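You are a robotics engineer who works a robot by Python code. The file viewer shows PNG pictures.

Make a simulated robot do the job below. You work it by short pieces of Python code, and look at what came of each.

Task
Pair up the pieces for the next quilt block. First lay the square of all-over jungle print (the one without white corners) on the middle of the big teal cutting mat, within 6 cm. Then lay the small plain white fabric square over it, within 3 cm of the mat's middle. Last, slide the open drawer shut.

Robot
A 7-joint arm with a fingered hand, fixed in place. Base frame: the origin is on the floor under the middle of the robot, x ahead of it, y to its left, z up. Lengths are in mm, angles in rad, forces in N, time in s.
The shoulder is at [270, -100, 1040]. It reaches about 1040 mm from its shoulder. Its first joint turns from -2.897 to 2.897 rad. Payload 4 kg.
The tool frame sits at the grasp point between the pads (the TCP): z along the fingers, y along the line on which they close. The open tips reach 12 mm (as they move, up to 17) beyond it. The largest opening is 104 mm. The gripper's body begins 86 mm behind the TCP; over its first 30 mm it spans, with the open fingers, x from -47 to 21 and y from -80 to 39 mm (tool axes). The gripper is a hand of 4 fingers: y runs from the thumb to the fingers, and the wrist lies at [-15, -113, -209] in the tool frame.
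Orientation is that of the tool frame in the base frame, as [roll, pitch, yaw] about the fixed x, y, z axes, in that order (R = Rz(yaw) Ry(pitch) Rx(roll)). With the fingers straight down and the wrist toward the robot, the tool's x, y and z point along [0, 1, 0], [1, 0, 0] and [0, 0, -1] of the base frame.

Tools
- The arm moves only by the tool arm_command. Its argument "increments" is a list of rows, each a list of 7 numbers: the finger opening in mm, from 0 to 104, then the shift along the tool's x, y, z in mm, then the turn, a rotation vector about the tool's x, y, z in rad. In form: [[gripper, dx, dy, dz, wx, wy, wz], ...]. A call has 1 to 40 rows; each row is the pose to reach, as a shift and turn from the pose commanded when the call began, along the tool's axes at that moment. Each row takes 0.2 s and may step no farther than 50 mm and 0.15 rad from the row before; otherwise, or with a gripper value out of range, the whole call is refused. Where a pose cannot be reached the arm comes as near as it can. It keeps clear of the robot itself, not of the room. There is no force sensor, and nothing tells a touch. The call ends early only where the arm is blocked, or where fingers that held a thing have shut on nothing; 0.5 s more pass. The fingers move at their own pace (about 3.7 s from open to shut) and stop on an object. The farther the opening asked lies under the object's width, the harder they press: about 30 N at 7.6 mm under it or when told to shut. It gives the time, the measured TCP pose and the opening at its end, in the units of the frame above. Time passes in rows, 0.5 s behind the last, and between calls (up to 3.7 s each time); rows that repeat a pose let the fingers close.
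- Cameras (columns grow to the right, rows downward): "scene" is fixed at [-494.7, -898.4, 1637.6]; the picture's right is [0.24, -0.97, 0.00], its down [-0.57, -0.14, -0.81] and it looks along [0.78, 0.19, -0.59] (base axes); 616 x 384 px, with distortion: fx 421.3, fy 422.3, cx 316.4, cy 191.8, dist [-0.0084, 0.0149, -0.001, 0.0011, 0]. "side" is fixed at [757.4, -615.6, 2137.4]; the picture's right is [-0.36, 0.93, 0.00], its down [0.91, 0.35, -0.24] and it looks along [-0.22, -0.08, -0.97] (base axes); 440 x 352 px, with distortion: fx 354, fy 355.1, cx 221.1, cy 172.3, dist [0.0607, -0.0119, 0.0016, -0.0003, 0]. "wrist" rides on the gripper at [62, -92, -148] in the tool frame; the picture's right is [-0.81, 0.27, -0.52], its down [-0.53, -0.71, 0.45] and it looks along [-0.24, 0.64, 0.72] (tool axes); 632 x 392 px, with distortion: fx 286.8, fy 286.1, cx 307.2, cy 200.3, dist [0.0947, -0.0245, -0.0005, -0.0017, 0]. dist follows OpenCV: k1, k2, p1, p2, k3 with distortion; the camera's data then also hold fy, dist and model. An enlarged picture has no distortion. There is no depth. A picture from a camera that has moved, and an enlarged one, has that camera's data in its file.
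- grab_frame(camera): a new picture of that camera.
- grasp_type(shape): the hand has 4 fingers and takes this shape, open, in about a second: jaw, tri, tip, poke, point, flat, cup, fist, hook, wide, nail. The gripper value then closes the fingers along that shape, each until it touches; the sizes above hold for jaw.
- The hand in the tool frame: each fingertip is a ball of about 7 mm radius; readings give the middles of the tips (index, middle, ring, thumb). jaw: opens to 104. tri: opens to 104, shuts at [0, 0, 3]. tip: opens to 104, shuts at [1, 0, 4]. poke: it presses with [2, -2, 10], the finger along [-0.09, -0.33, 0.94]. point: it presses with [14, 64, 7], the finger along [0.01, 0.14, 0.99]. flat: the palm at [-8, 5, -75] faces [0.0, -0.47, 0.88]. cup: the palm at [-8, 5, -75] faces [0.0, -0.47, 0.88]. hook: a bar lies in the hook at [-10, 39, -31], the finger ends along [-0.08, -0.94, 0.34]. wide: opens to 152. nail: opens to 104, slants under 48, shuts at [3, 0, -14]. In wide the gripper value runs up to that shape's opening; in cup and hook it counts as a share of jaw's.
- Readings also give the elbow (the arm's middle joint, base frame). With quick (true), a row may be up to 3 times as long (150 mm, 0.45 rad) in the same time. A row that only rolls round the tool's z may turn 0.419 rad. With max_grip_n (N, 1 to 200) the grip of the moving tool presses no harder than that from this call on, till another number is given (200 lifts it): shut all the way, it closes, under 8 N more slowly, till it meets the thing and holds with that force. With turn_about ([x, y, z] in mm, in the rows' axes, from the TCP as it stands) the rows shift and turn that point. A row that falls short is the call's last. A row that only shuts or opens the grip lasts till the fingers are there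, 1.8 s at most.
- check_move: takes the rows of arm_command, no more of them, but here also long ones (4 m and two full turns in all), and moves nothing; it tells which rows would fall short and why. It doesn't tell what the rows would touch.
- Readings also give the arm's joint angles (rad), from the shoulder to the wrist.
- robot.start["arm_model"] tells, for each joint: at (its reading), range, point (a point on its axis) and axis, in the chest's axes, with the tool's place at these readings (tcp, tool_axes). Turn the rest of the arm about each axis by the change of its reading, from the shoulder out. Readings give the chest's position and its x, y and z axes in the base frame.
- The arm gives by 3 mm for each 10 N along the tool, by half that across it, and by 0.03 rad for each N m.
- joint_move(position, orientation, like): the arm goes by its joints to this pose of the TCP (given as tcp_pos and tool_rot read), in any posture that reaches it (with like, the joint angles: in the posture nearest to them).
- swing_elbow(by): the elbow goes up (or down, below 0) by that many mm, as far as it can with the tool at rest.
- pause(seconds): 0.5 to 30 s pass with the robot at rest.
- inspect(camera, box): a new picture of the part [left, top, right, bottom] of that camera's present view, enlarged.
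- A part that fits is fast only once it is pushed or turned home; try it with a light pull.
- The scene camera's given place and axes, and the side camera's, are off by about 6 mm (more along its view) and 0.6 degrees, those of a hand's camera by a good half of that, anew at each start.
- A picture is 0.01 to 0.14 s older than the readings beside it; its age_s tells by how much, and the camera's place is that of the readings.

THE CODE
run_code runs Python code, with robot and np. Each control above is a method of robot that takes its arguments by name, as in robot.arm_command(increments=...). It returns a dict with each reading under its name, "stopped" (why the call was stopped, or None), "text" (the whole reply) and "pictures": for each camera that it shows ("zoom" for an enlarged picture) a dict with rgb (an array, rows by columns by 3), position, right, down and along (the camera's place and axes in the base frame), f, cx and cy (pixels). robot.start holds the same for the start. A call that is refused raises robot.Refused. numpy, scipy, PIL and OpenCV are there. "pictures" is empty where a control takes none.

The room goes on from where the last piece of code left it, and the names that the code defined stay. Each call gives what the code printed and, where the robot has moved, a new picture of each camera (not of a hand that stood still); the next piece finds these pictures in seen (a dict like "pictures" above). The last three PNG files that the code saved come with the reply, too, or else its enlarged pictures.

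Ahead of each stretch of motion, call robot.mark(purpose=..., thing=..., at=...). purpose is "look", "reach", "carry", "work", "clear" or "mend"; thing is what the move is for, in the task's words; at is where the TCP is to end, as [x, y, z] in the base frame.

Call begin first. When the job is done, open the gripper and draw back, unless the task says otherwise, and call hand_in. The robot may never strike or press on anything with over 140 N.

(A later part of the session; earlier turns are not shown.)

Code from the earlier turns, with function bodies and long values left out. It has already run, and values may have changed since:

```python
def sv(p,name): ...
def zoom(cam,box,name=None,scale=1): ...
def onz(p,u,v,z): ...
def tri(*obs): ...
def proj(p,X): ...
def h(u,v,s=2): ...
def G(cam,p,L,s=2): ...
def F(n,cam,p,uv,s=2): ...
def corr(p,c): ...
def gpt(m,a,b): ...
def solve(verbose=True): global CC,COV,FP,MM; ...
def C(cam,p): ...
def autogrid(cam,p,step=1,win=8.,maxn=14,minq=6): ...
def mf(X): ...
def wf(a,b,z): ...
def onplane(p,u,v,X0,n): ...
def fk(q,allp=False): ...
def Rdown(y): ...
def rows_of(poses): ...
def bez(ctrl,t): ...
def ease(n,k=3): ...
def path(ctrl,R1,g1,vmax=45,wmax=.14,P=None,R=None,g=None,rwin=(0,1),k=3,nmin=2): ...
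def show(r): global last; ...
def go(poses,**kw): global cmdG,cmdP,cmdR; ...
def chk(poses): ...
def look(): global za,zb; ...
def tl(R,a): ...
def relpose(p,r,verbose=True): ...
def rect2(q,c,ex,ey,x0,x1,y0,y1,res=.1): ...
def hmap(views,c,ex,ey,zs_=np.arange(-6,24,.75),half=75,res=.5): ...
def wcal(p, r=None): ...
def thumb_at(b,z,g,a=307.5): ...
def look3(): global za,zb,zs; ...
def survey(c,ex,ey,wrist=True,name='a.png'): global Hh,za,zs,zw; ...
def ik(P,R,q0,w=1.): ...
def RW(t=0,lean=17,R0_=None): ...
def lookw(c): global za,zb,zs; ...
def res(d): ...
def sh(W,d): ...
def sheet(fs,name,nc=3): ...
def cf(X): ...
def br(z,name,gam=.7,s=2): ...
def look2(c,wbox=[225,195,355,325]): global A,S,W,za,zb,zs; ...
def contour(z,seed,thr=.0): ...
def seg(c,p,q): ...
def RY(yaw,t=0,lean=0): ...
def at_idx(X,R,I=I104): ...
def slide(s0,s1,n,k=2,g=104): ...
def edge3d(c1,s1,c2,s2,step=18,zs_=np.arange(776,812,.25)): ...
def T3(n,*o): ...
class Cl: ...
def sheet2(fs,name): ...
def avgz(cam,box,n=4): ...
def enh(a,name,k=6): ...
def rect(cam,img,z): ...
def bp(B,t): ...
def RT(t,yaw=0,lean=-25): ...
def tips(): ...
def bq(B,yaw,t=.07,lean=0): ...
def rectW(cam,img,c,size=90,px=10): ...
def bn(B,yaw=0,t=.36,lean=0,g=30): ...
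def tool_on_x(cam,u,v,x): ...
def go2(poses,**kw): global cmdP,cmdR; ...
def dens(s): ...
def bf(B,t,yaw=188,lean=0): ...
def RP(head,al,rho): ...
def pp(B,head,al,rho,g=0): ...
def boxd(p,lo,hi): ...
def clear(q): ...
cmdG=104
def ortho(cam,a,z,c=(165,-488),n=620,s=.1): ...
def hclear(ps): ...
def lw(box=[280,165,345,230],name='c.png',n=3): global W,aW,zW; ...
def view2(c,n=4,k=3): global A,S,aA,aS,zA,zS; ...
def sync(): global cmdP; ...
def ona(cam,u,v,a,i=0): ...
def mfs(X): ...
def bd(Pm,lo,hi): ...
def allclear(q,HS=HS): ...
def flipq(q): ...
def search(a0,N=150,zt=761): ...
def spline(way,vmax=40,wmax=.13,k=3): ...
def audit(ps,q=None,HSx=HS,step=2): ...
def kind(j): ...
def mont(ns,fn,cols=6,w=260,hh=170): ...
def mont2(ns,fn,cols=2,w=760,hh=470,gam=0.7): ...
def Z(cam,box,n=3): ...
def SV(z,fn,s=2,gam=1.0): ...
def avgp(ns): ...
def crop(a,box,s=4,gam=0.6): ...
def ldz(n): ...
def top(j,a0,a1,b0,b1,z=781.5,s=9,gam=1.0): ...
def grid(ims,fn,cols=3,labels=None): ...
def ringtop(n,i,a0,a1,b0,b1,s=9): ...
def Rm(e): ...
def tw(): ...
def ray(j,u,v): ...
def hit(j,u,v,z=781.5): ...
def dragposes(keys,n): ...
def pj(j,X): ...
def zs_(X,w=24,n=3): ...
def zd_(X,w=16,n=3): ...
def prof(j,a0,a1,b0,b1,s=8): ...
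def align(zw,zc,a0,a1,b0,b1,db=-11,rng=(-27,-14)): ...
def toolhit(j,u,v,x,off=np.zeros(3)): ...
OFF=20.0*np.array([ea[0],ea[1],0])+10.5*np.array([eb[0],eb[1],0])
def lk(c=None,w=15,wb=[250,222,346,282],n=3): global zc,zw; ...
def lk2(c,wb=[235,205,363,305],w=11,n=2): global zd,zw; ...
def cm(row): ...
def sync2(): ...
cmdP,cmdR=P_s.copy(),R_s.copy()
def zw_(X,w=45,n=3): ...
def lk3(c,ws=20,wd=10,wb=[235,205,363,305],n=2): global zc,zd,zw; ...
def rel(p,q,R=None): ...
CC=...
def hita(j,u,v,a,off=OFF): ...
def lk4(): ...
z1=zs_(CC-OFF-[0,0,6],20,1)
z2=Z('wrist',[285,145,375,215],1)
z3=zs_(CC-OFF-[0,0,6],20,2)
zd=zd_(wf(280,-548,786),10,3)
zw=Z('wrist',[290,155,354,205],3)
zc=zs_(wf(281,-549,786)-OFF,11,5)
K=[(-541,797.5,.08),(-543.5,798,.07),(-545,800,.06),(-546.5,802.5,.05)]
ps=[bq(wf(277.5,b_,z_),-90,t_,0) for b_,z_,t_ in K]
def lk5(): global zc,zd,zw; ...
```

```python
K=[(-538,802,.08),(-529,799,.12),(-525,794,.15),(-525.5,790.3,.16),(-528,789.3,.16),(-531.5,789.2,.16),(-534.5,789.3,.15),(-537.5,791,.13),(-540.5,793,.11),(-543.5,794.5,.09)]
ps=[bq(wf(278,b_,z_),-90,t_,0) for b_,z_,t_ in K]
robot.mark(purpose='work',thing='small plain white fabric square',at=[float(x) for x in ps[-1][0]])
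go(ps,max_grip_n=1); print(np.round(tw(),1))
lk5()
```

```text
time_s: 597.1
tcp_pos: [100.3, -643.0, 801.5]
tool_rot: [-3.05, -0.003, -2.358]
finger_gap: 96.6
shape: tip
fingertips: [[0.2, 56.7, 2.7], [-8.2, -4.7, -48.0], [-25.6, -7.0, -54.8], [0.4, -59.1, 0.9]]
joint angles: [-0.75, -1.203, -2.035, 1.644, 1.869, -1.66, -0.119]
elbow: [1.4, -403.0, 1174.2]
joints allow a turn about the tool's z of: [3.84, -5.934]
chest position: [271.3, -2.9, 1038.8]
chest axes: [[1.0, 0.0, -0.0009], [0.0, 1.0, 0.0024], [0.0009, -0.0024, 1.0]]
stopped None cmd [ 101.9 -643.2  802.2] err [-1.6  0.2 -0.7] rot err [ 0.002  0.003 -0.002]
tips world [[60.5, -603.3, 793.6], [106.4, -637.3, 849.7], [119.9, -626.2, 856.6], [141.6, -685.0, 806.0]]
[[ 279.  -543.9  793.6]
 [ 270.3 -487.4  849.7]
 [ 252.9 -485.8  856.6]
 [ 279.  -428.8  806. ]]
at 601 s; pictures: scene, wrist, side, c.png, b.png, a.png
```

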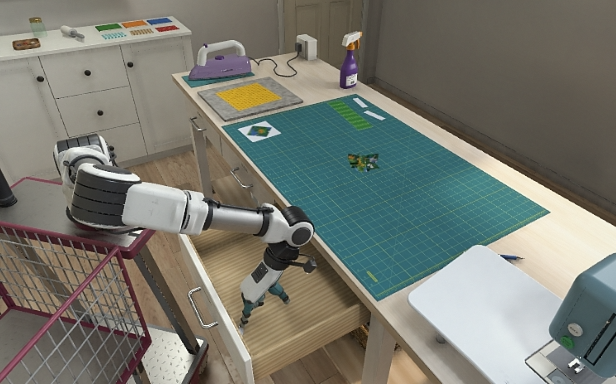

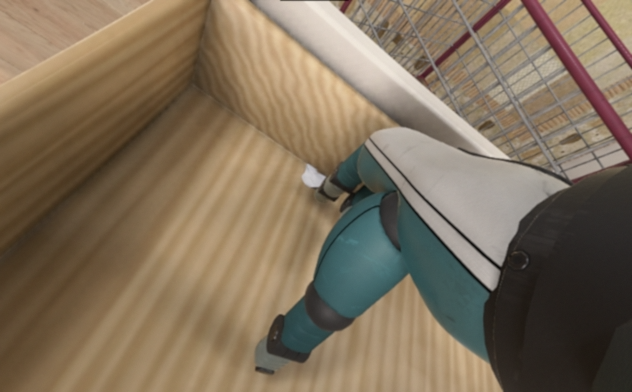

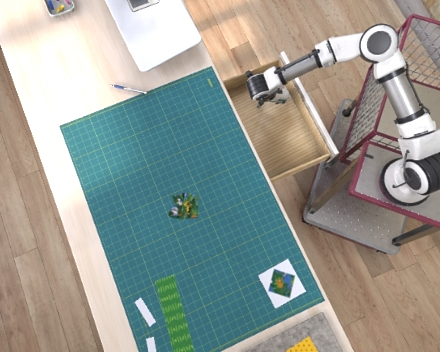

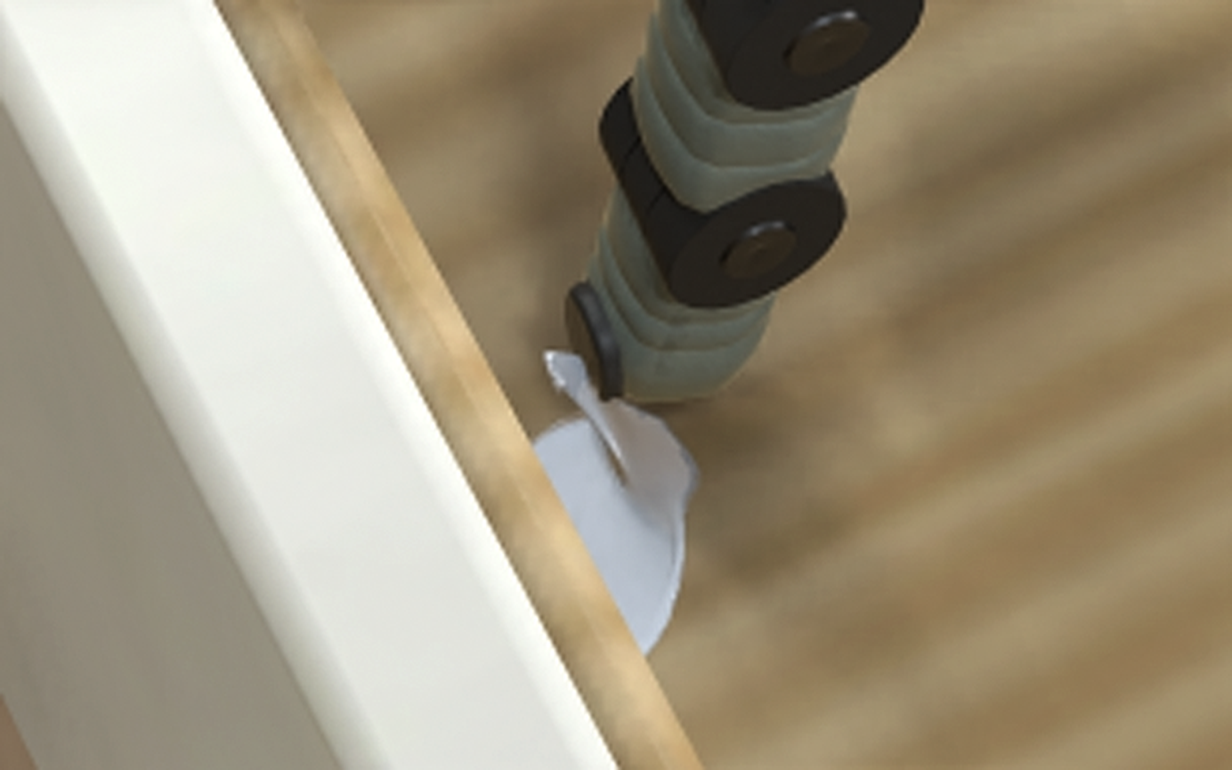

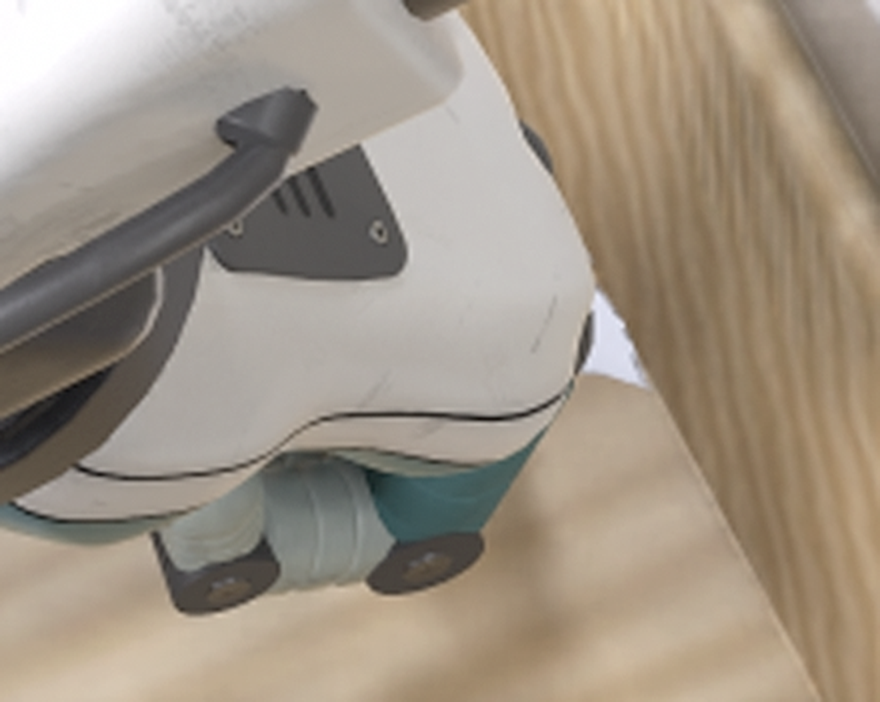

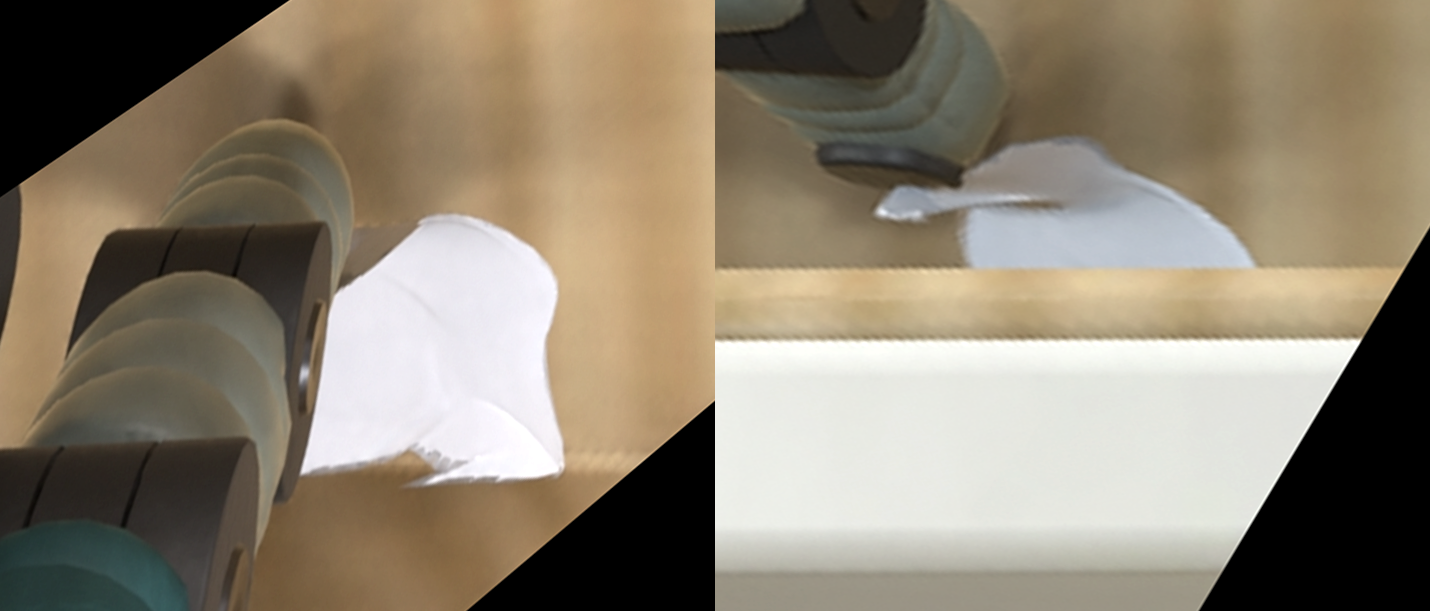

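```python
K=[(-546,794.7,.08),(-548,794.8,.07),(-548.5,794.8,.07),(-546,794.8,.07),(-541,794.8,.07),(-534,795.5,.07),(-526,798,.07),(-520,803,.07)]
ps=[bq(wf(278-(6 if i>=7 else 2 if i==6 else 0),b_,z_),-90,t_,0) for i,(b_,z_,t_) in enumerate(K)]
go(ps,max_grip_n=1); print(np.round(tw(),1))
zc=zs_(wf(281,-549,790)-OFF,11,3);SV(zc,'c.png',2,1.1)
zw=zw_(wf(282,-553,785),34,2); zd=zd_(wf(280,-548,786),10,2);SV(zd,'b.png',2,.8)
grid([top(zw,255,310,-580,-533,s=13),top(zc,255-20,310-20,-580-13.5,-533-13.5,s=13)],'a.png',cols=2); print(mf(zw['position']))
```

```text
time_s: 605.0
tcp_pos: [124.0, -655.7, 808.8]
tool_rot: [-3.073, -0.001, -2.358]
finger_gap: 96.6
shape: tip
fingertips: [[0.2, 56.7, 2.7], [-8.2, -4.7, -48.0], [-25.6, -7.0, -54.8], [0.4, -59.1, 0.9]]
joint angles: [-0.812, -1.208, -2.033, 1.597, 1.892, -1.702, -0.108]
elbow: [18.7, -416.7, 1174.0]
joints allow a turn about the tool's z of: [3.665, -5.934]
chest position: [271.4, -2.9, 1038.8]
chest axes: [[1.0, -0.0001, -0.0009], [0.0001, 1.0, 0.0024], [0.0009, -0.0024, 1.0]]
stopped None cmd [ 122.8 -655.7  809.5] err [ 1.2  0.  -0.7] rot err [-0.001  0.001 -0.001]
tips world [[84.1, -615.9, 802.2], [130.8, -650.9, 857.0], [144.5, -639.9, 863.9], [165.4, -697.8, 812.0]]
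[[ 271.1 -518.4  802.2]
 [ 262.6 -460.6  857. ]
 [ 245.2 -458.8  863.9]
 [ 271.1 -403.   812. ]]
[ 333.4 -380.   963.2]
at 609 s; pictures: scene, wrist, side, c.png, b.png, a.png
```

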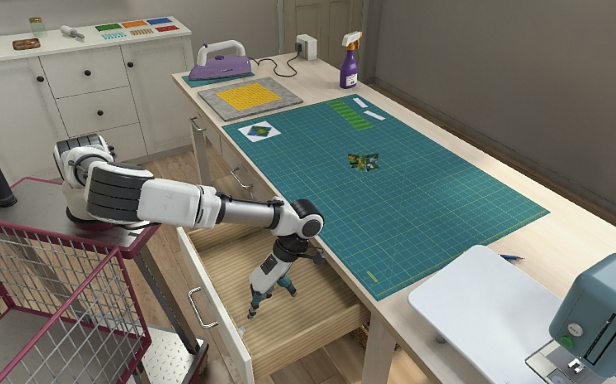

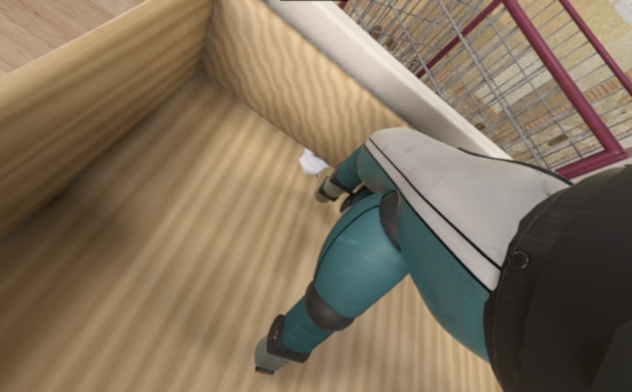

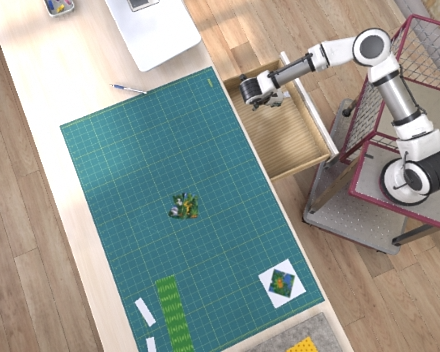

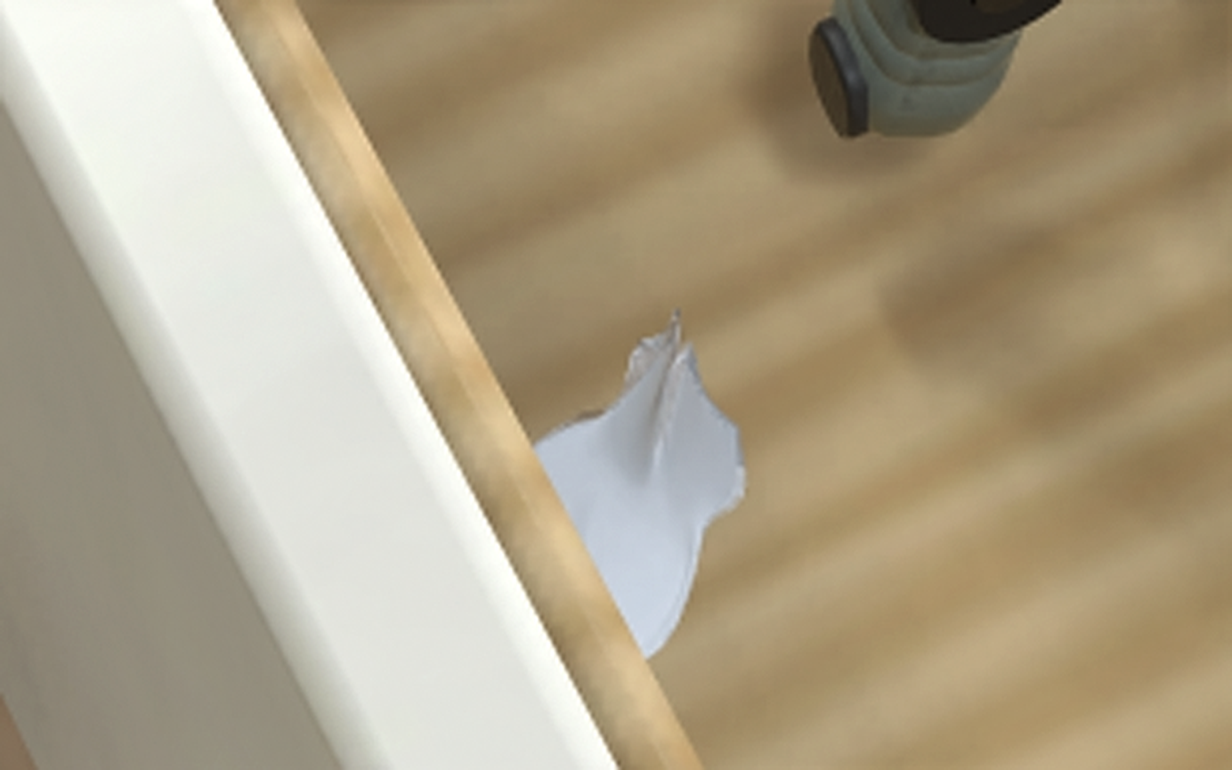

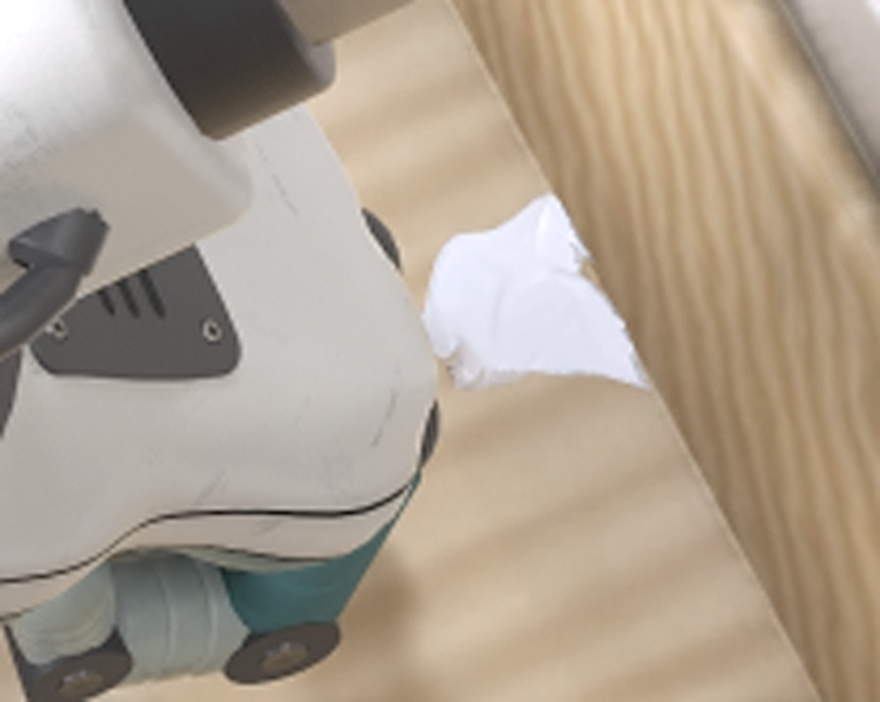

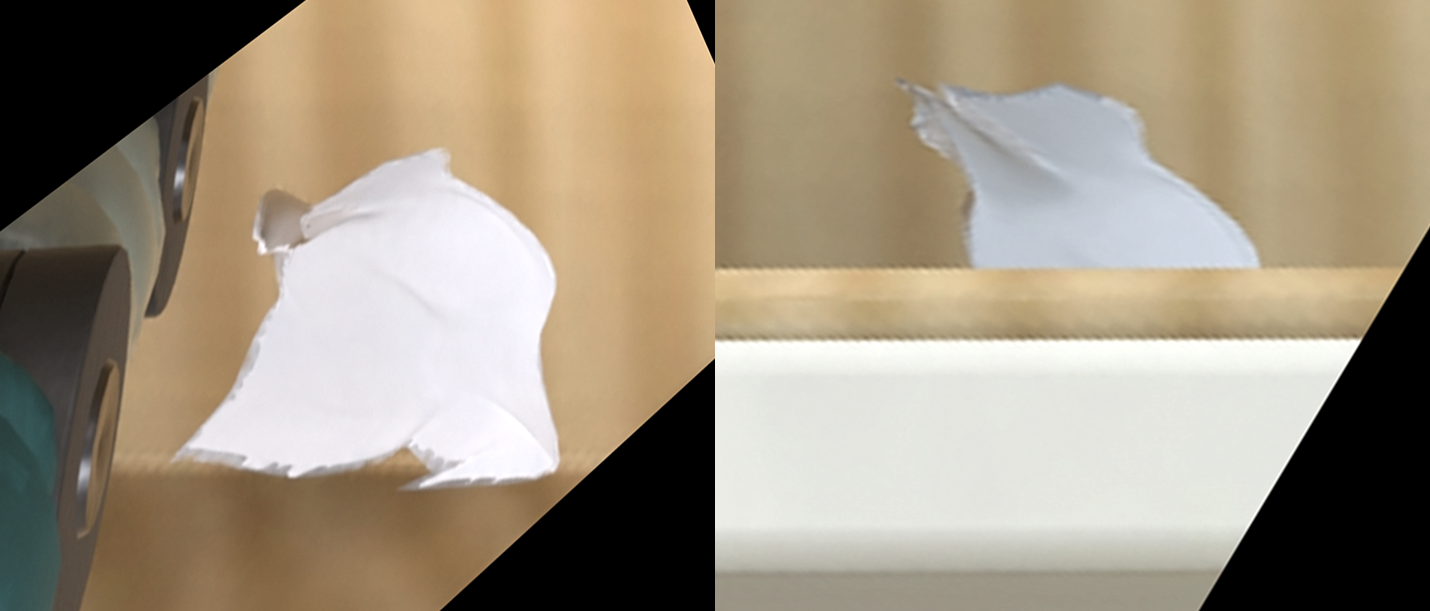

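```python
way=[(cmdP,cmdR,104),bq(wf(284,-530,809),-84,.07,0),bq(wf(291,-552,806),-76,.07,0),bq(wf(290.5,-557,797),-75,.07,0),bq(wf(290.5,-557,787.2),-75,.07,0)]
ps=spline(way,vmax=9)
audit(ps,step=3); r=chk(ps)
if 'every row' in r['text']:
    robot.mark(purpose='reach',thing='small plain white fabric square',at=[float(x) for x in ps[-1][0]])
    go(ps,max_grip_n=1); print(np.round(tw(),1))
    zc=zs_(wf(281,-549,790)-OFF,11,3);SV(zc,'c.png',2,1.1)
    zw=Z('wrist',[290,160,370,225],1);SV(zw,'b.png',2,1.0)
```

```text
0 [ 273.2 -464.7  811.2] [-0.81 -1.21 -2.03  1.6   1.88 -1.7  -0.13] 0.0 {'panel': 45, 'floor': 15, 'fwall': 31}
3 [ 278.7 -484.2  814.9] [-0.76 -1.18 -2.03  1.68  1.81 -1.67 -0.24] 0.0 {'panel': 26, 'floor': 18, 'fwall': 12}
6 [ 275.4 -501.8  801.5] [-0.72 -1.18 -2.04  1.76  1.74 -1.62 -0.28] 0.0 {'panel': 9, 'floor': 5, 'fwall': -5}
8 [ 275.4 -501.8  793.7] [-0.72 -1.19 -2.05  1.76  1.74 -1.61 -0.28] 0.0 {'panel': 9, 'floor': -3, 'fwall': -5}
9 every row is in reach
fingertips at the last pose, as now bent (base frame): [[44.0, -603.0, 787.0], [97.0, -624.0, 841.0], [108.0, -611.0, 849.0], [144.0, -661.0, 797.0]]
time_s: 613.9
tcp_pos: [93.8, -630.8, 793.6]
tool_rot: [-3.085, 0.0, -2.102]
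finger_gap: 96.6
shape: tip
fingertips: [[0.1, 57.4, 3.6], [-8.2, -4.7, -48.0], [-25.6, -7.0, -54.8], [0.4, -59.1, 0.9]]
joint angles: [-0.726, -1.175, -2.058, 1.756, 1.747, -1.614, -0.278]
elbow: [-3.9, -389.8, 1186.5]
joints allow a turn about the tool's z of: [4.014, -5.585]
chest position: [271.4, -2.6, 1038.8]
chest axes: [[1.0, 0.0, -0.0009], [0.0, 1.0, 0.0021], [0.0009, -0.0021, 1.0]]
stopped None cmd [  92.7 -630.7  793.7] err [ 1.1 -0.1 -0.1] rot err [-0.013  0.     0.005]
tips world [[44.5, -602.0, 786.8], [99.7, -624.7, 841.8], [110.1, -610.7, 848.7], [144.5, -661.1, 796.0]]
[[ 289.3 -556.1  786.8]
 [ 266.3 -501.1  841.8]
 [ 248.9 -503.7  848.7]
 [ 260.1 -443.7  796. ]]
at 617 s; pictures: scene, wrist, side, c.png, b.png
```

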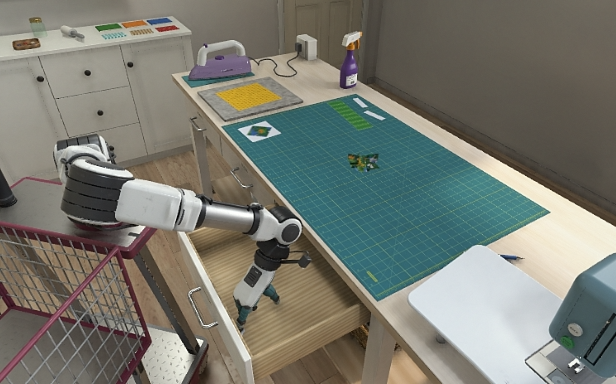

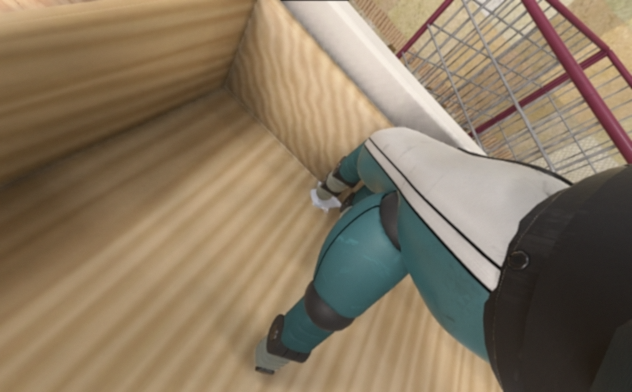

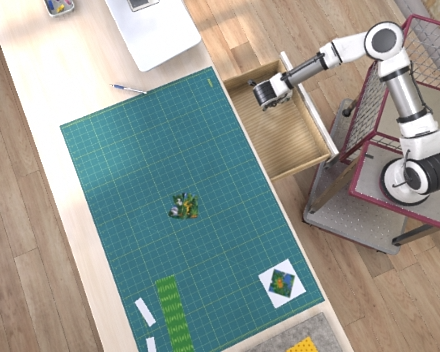

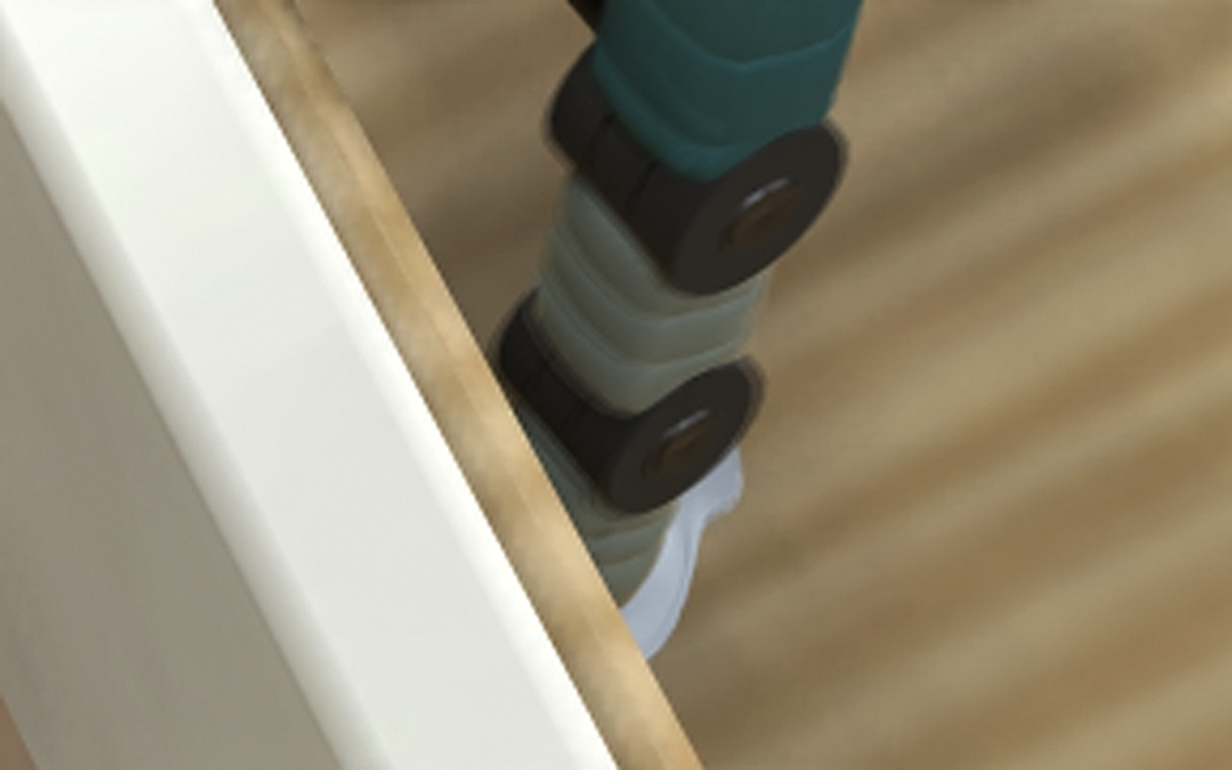

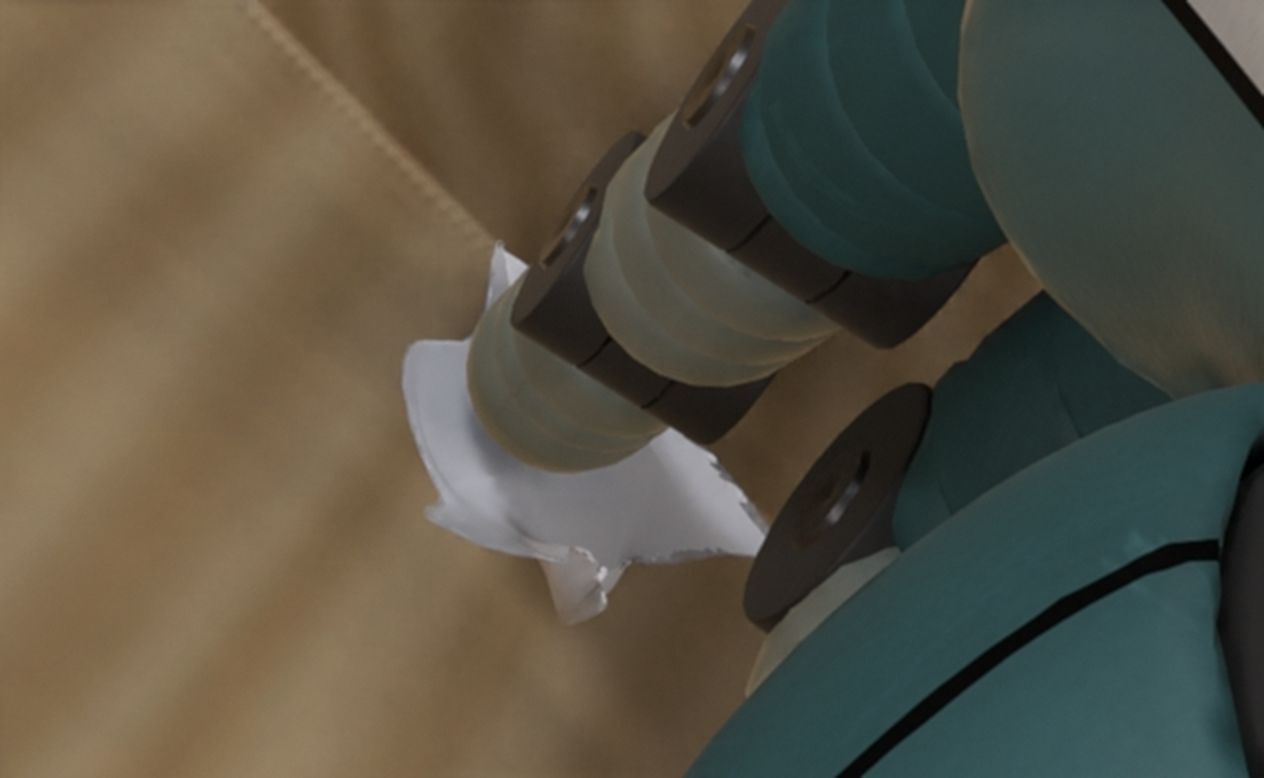

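```python
ps=dragposes([(290.5,-557,787.2,-75),(277,-532,787.2,-92),(262,-506,787.2,-120)],14)
audit(ps,step=5); r=chk(ps)
if 'every row' in r['text']:
    robot.mark(purpose='mend',thing='small plain white fabric square',at=[float(x) for x in ps[-1][0]])
    go(ps,max_grip_n=1); print(np.round(tw(),1))
    zc=zs_(wf(262,-498,790)-OFF,14,2);SV(zc,'c.png',2,1.0)
    zw=Z('wrist',[280,165,370,235],1);SV(zw,'b.png',2,1.0)
```

```text
0 [ 275.3 -499.9  793.7] [-0.73 -1.18 -2.06  1.75  1.75 -1.61 -0.27] 0.0 {'panel': 11, 'floor': -3, 'fwall': -3}
5 [ 277.5 -479.6  793.7] [-0.79 -1.22 -2.06  1.62  1.86 -1.67 -0.14] 0.0 {'panel': 30, 'floor': -3, 'fwall': 16}
10 [ 286.2 -460.2  793.7] [-0.84 -1.27 -2.06  1.42  2.03 -1.73  0.1 ] 0.0 {'floor': -3, 'fwall': 39}
13 [ 290.3 -456.3  793.7] [-0.85 -1.29 -2.07  1.35  2.1  -1.74  0.2 ] 0.0 {'floor': -3}
14 every row is in reach
fingertips at the last pose, as now bent (base frame): [[101.0, -625.0, 786.0], [122.0, -672.0, 841.0], [139.0, -670.0, 849.0], [130.0, -732.0, 797.0]]
time_s: 621.9
tcp_pos: [114.4, -674.3, 796.1]
tool_rot: [-3.079, -0.003, -2.879]
finger_gap: 89.9
shape: tip
fingertips: [[0.7, 48.9, 4.7], [-8.2, -4.7, -48.0], [-25.6, -7.0, -54.8], [0.1, -60.0, 1.0]]
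joint angles: [-0.871, -1.251, -2.121, 1.349, 2.15, -1.717, 0.176]
elbow: [35.6, -437.1, 1152.0]
joints allow a turn about the tool's z of: [3.142, -6.283]
chest position: [271.3, -2.6, 1038.8]
chest axes: [[1.0, 0.0, -0.0008], [0.0, 1.0, 0.0021], [0.0008, -0.0021, 1.0]]
stopped None cmd [ 114.2 -673.5  793.7] err [ 0.2 -0.8  2.4] rot err [-0.007  0.003 -0.004]
tips world [[101.1, -627.6, 788.4], [122.9, -673.8, 844.3], [140.2, -671.0, 851.2], [129.9, -732.2, 798.9]]
[[ 267.3 -498.   788.4]
 [ 284.3 -450.   844.3]
 [ 270.2 -439.7  851.2]
 [ 320.6 -403.6  798.9]]
at 624 s; pictures: scene, wrist, side, c.png, b.png
```

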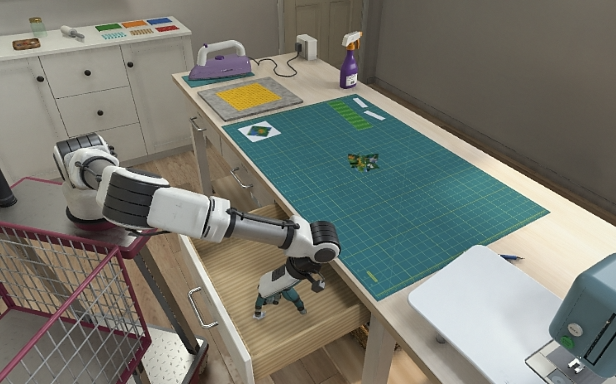

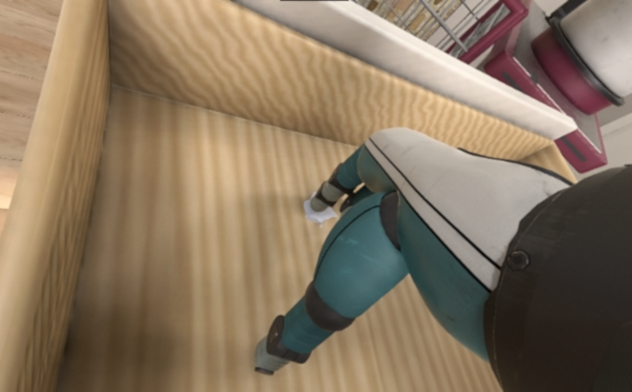

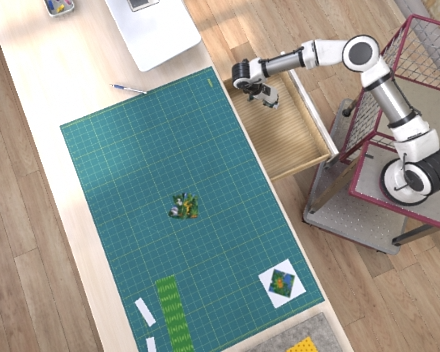

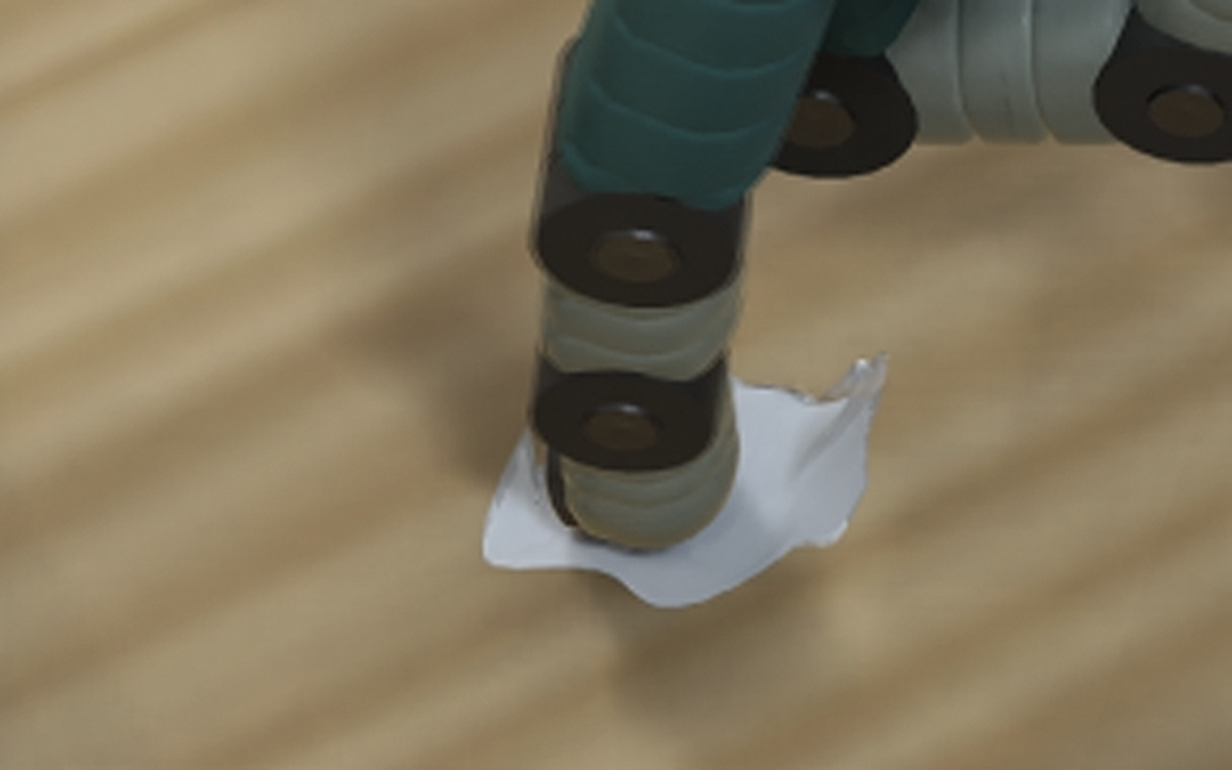

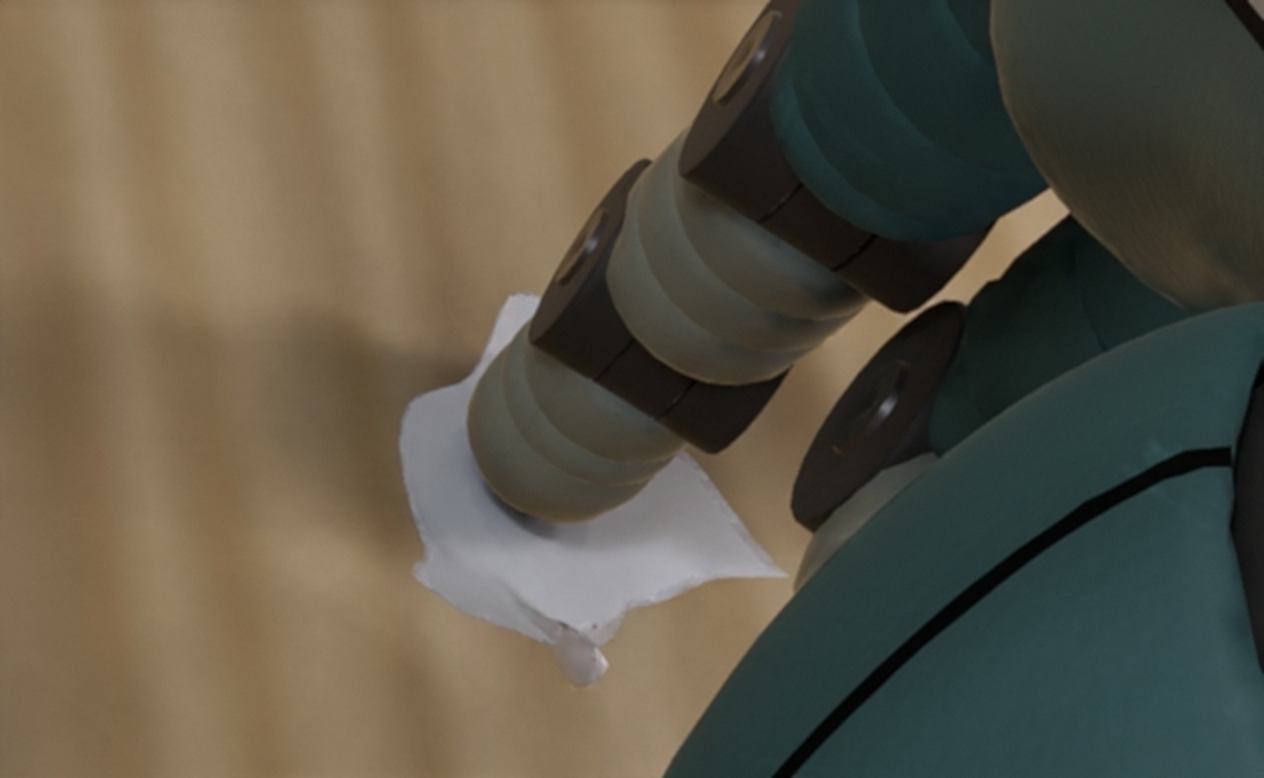

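```python
RP5=RY(-112,0,0)
way=[(cmdP,cmdR,104),(cmdP+[0,0,14],cmdR,104),(wf(280,-468,819),RY(-116,.03,0),16),(wf(265,-484,815),RP5,16)]
ps=spline(way,vmax=8); ps=[(p,R,104 if k_<3 else 16) for k_,(p,R,g) in enumerate(ps)]
r=chk(ps)
if 'every row' in r['text']:
    robot.mark(purpose='reach',thing='small plain white fabric square',at=[float(x) for x in wf(265,-484,795)])
    go(ps,max_grip_n=10); print(np.round(tw(),1))
```

```text
11 every row is in reach
fingertips at the last pose, as now bent (base frame): [[93.0, -590.0, 811.0], [122.0, -637.0, 862.0], [139.0, -633.0, 870.0], [136.0, -692.0, 814.0]]
time_s: 628.9
tcp_pos: [111.9, -636.5, 815.0]
tool_rot: [-3.138, 0.0, -2.746]
finger_gap: 16.4
shape: tip
fingertips: [[0.6, 14.3, 4.0], [-8.8, -4.0, -47.4], [-25.6, -7.0, -54.8], [-0.5, -15.7, 2.6]]
joint angles: [-0.831, -1.183, -2.117, 1.501, 2.133, -1.733, 0.126]
elbow: [20.1, -416.1, 1182.3]
joints allow a turn about the tool's z of: [3.316, -3.142]
chest position: [271.4, -2.9, 1038.8]
chest axes: [[1.0, 0.0, -0.0009], [0.0, 1.0, 0.0024], [0.0009, -0.0024, 1.0]]
stopped None cmd [ 112.6 -636.   815. ] err [-0.7 -0.5  0. ] rot err [0.004 0.    0.003]
tips world [[105.8, -623.5, 810.9], [121.5, -636.6, 862.4], [138.1, -632.9, 869.8], [118.4, -650.8, 812.5]]
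[[ 261.  -497.6  810.9]
 [ 259.2 -477.3  862.4]
 [ 244.7 -468.2  869.8]
 [ 271.3 -469.4  812.5]]
at 629 s; pictures: scene, wrist, side
```

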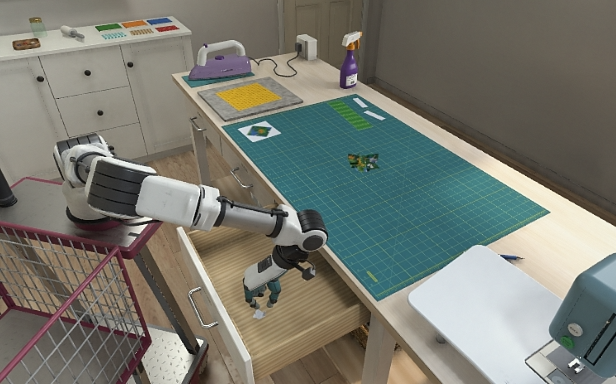

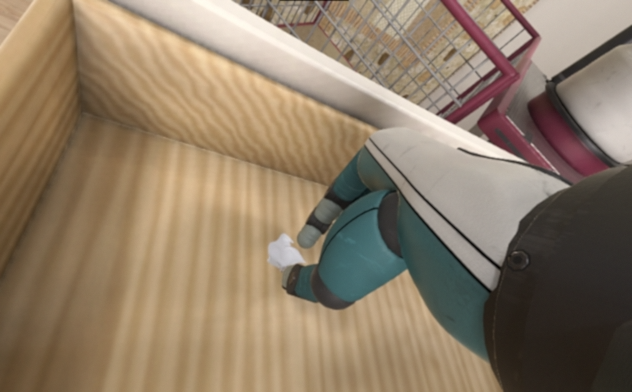

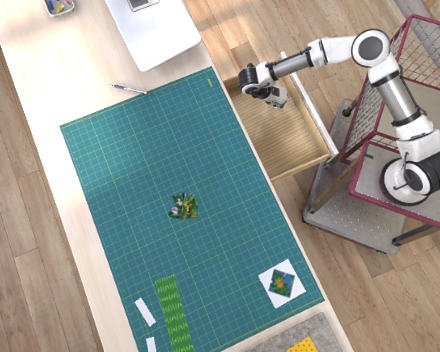

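```python
CC=wf(264,-488,803)
lk(CC,w=18,wb=[225,215,345,290],n=3)
```

```text
at 629 s; pictures: b.png, c.png
```

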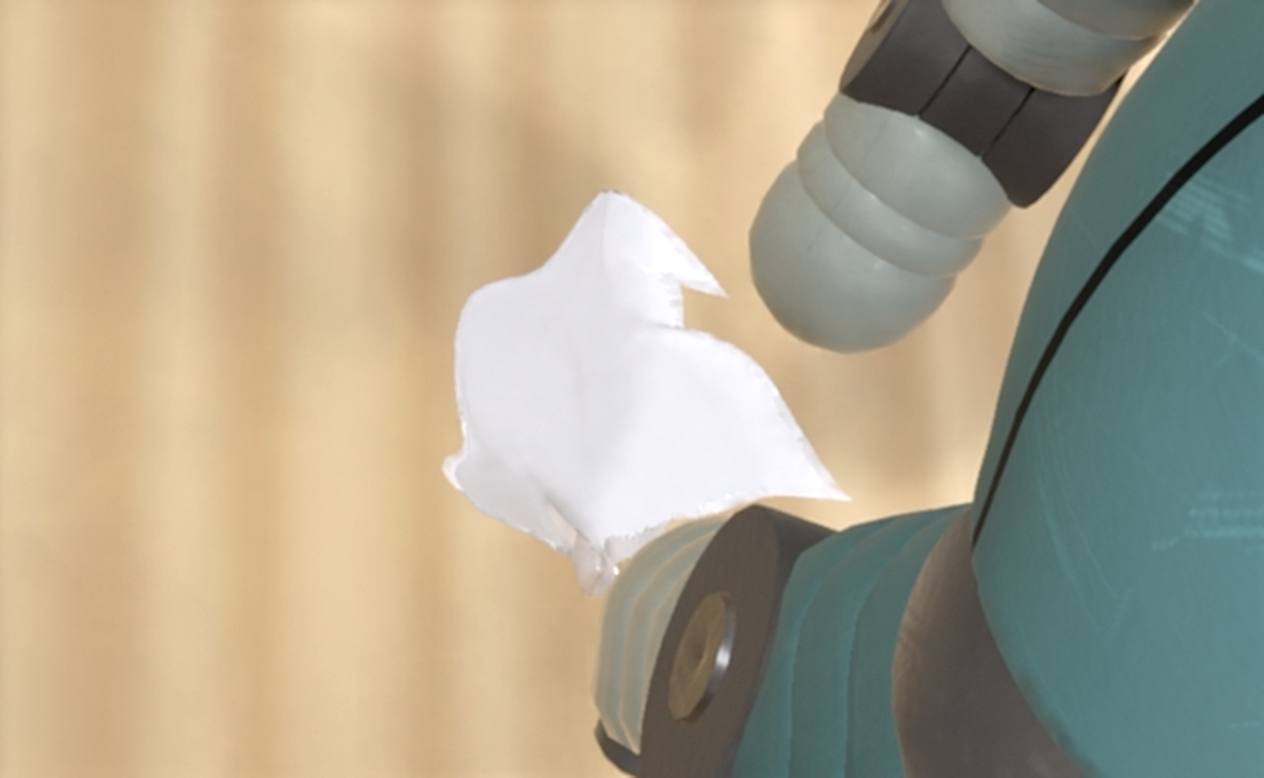

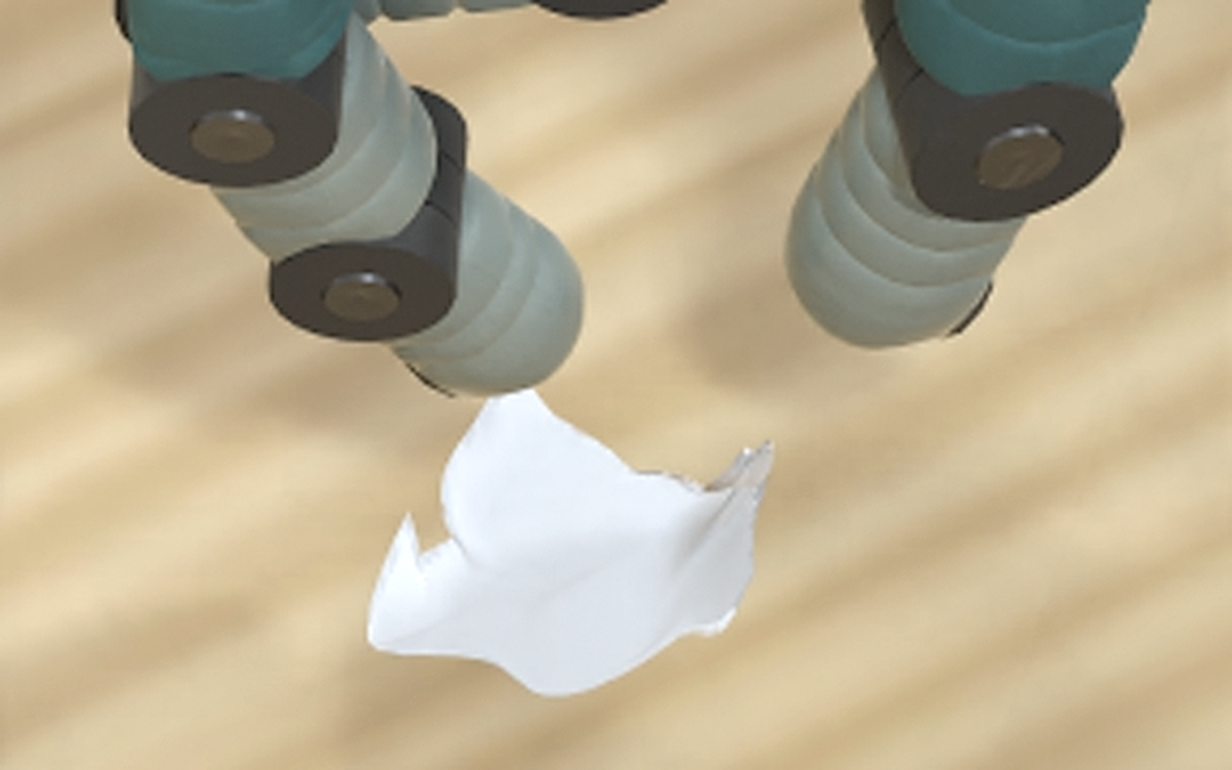

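```python
import inspect as _I
print(tw(), mf(cmdP), cmdG)
```

```text
[[ 261.  -497.6  810.9]
 [ 259.2 -477.3  862.4]
 [ 244.7 -468.2  869.8]
 [ 271.3 -469.4  812.5]] [ 265. -484.  815.] 16
at 629 s; pictures: none, as the robot has not moved
```

```python
SV(zw,'b.png',2,0.8);SV(zc,'c.png',2,0.8)
print(zw['rgb'].shape,zc['rgb'].shape)
def tri(o1,d1,o2,d2):
    A=np.c_[d1,-d2];s=np.linalg.lstsq(A,o2-o1,rcond=None)[0];p=o1+s[0]*d1;q=o2+s[1]*d2;return (p+q)/2,np.linalg.norm(p-q),p,q
for nm,s,w in [('tip',(770,441),(615,572)),('tip2',(760,485),(578,535)),('heel',(725,628),(445,467)),('apex',(370,640),(612,192)),('idx',(495,305),(852,250))]:
    o1,d1=ray(zc,s[0]/2,s[1]/2);o2,d2=ray(zw,w[0]/2,w[1]/2)
    m,e,p,q=tri(o1+OFF,d1,o2,d2);print(nm,mf(m),round(e,1),mf(p),mf(q))
```

```text
(389, 632, 3) (385, 616, 3)
tip [ 269.3 -479.6  791.3] 1.7 [ 268.6 -479.8  791.7] [ 270.  -479.3  790.8]
tip2 [ 271.8 -481.9  790.5] 1.2 [ 271.3 -482.1  790.8] [ 272.3 -481.7  790.1]
heel [ 277.9 -488.1  783.3] 1.8 [ 277.1 -488.4  783.7] [ 278.6 -487.8  782.8]
apex [ 263.2 -512.   780.6] 2.8 [ 262.  -512.3  781.4] [ 264.3 -511.6  779.9]
idx [ 259.8 -497.3  808.2] 2.8 [ 258.6 -497.5  809.1] [ 260.9 -497.   807.4]
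at 629 s; pictures: b.png, c.png
```

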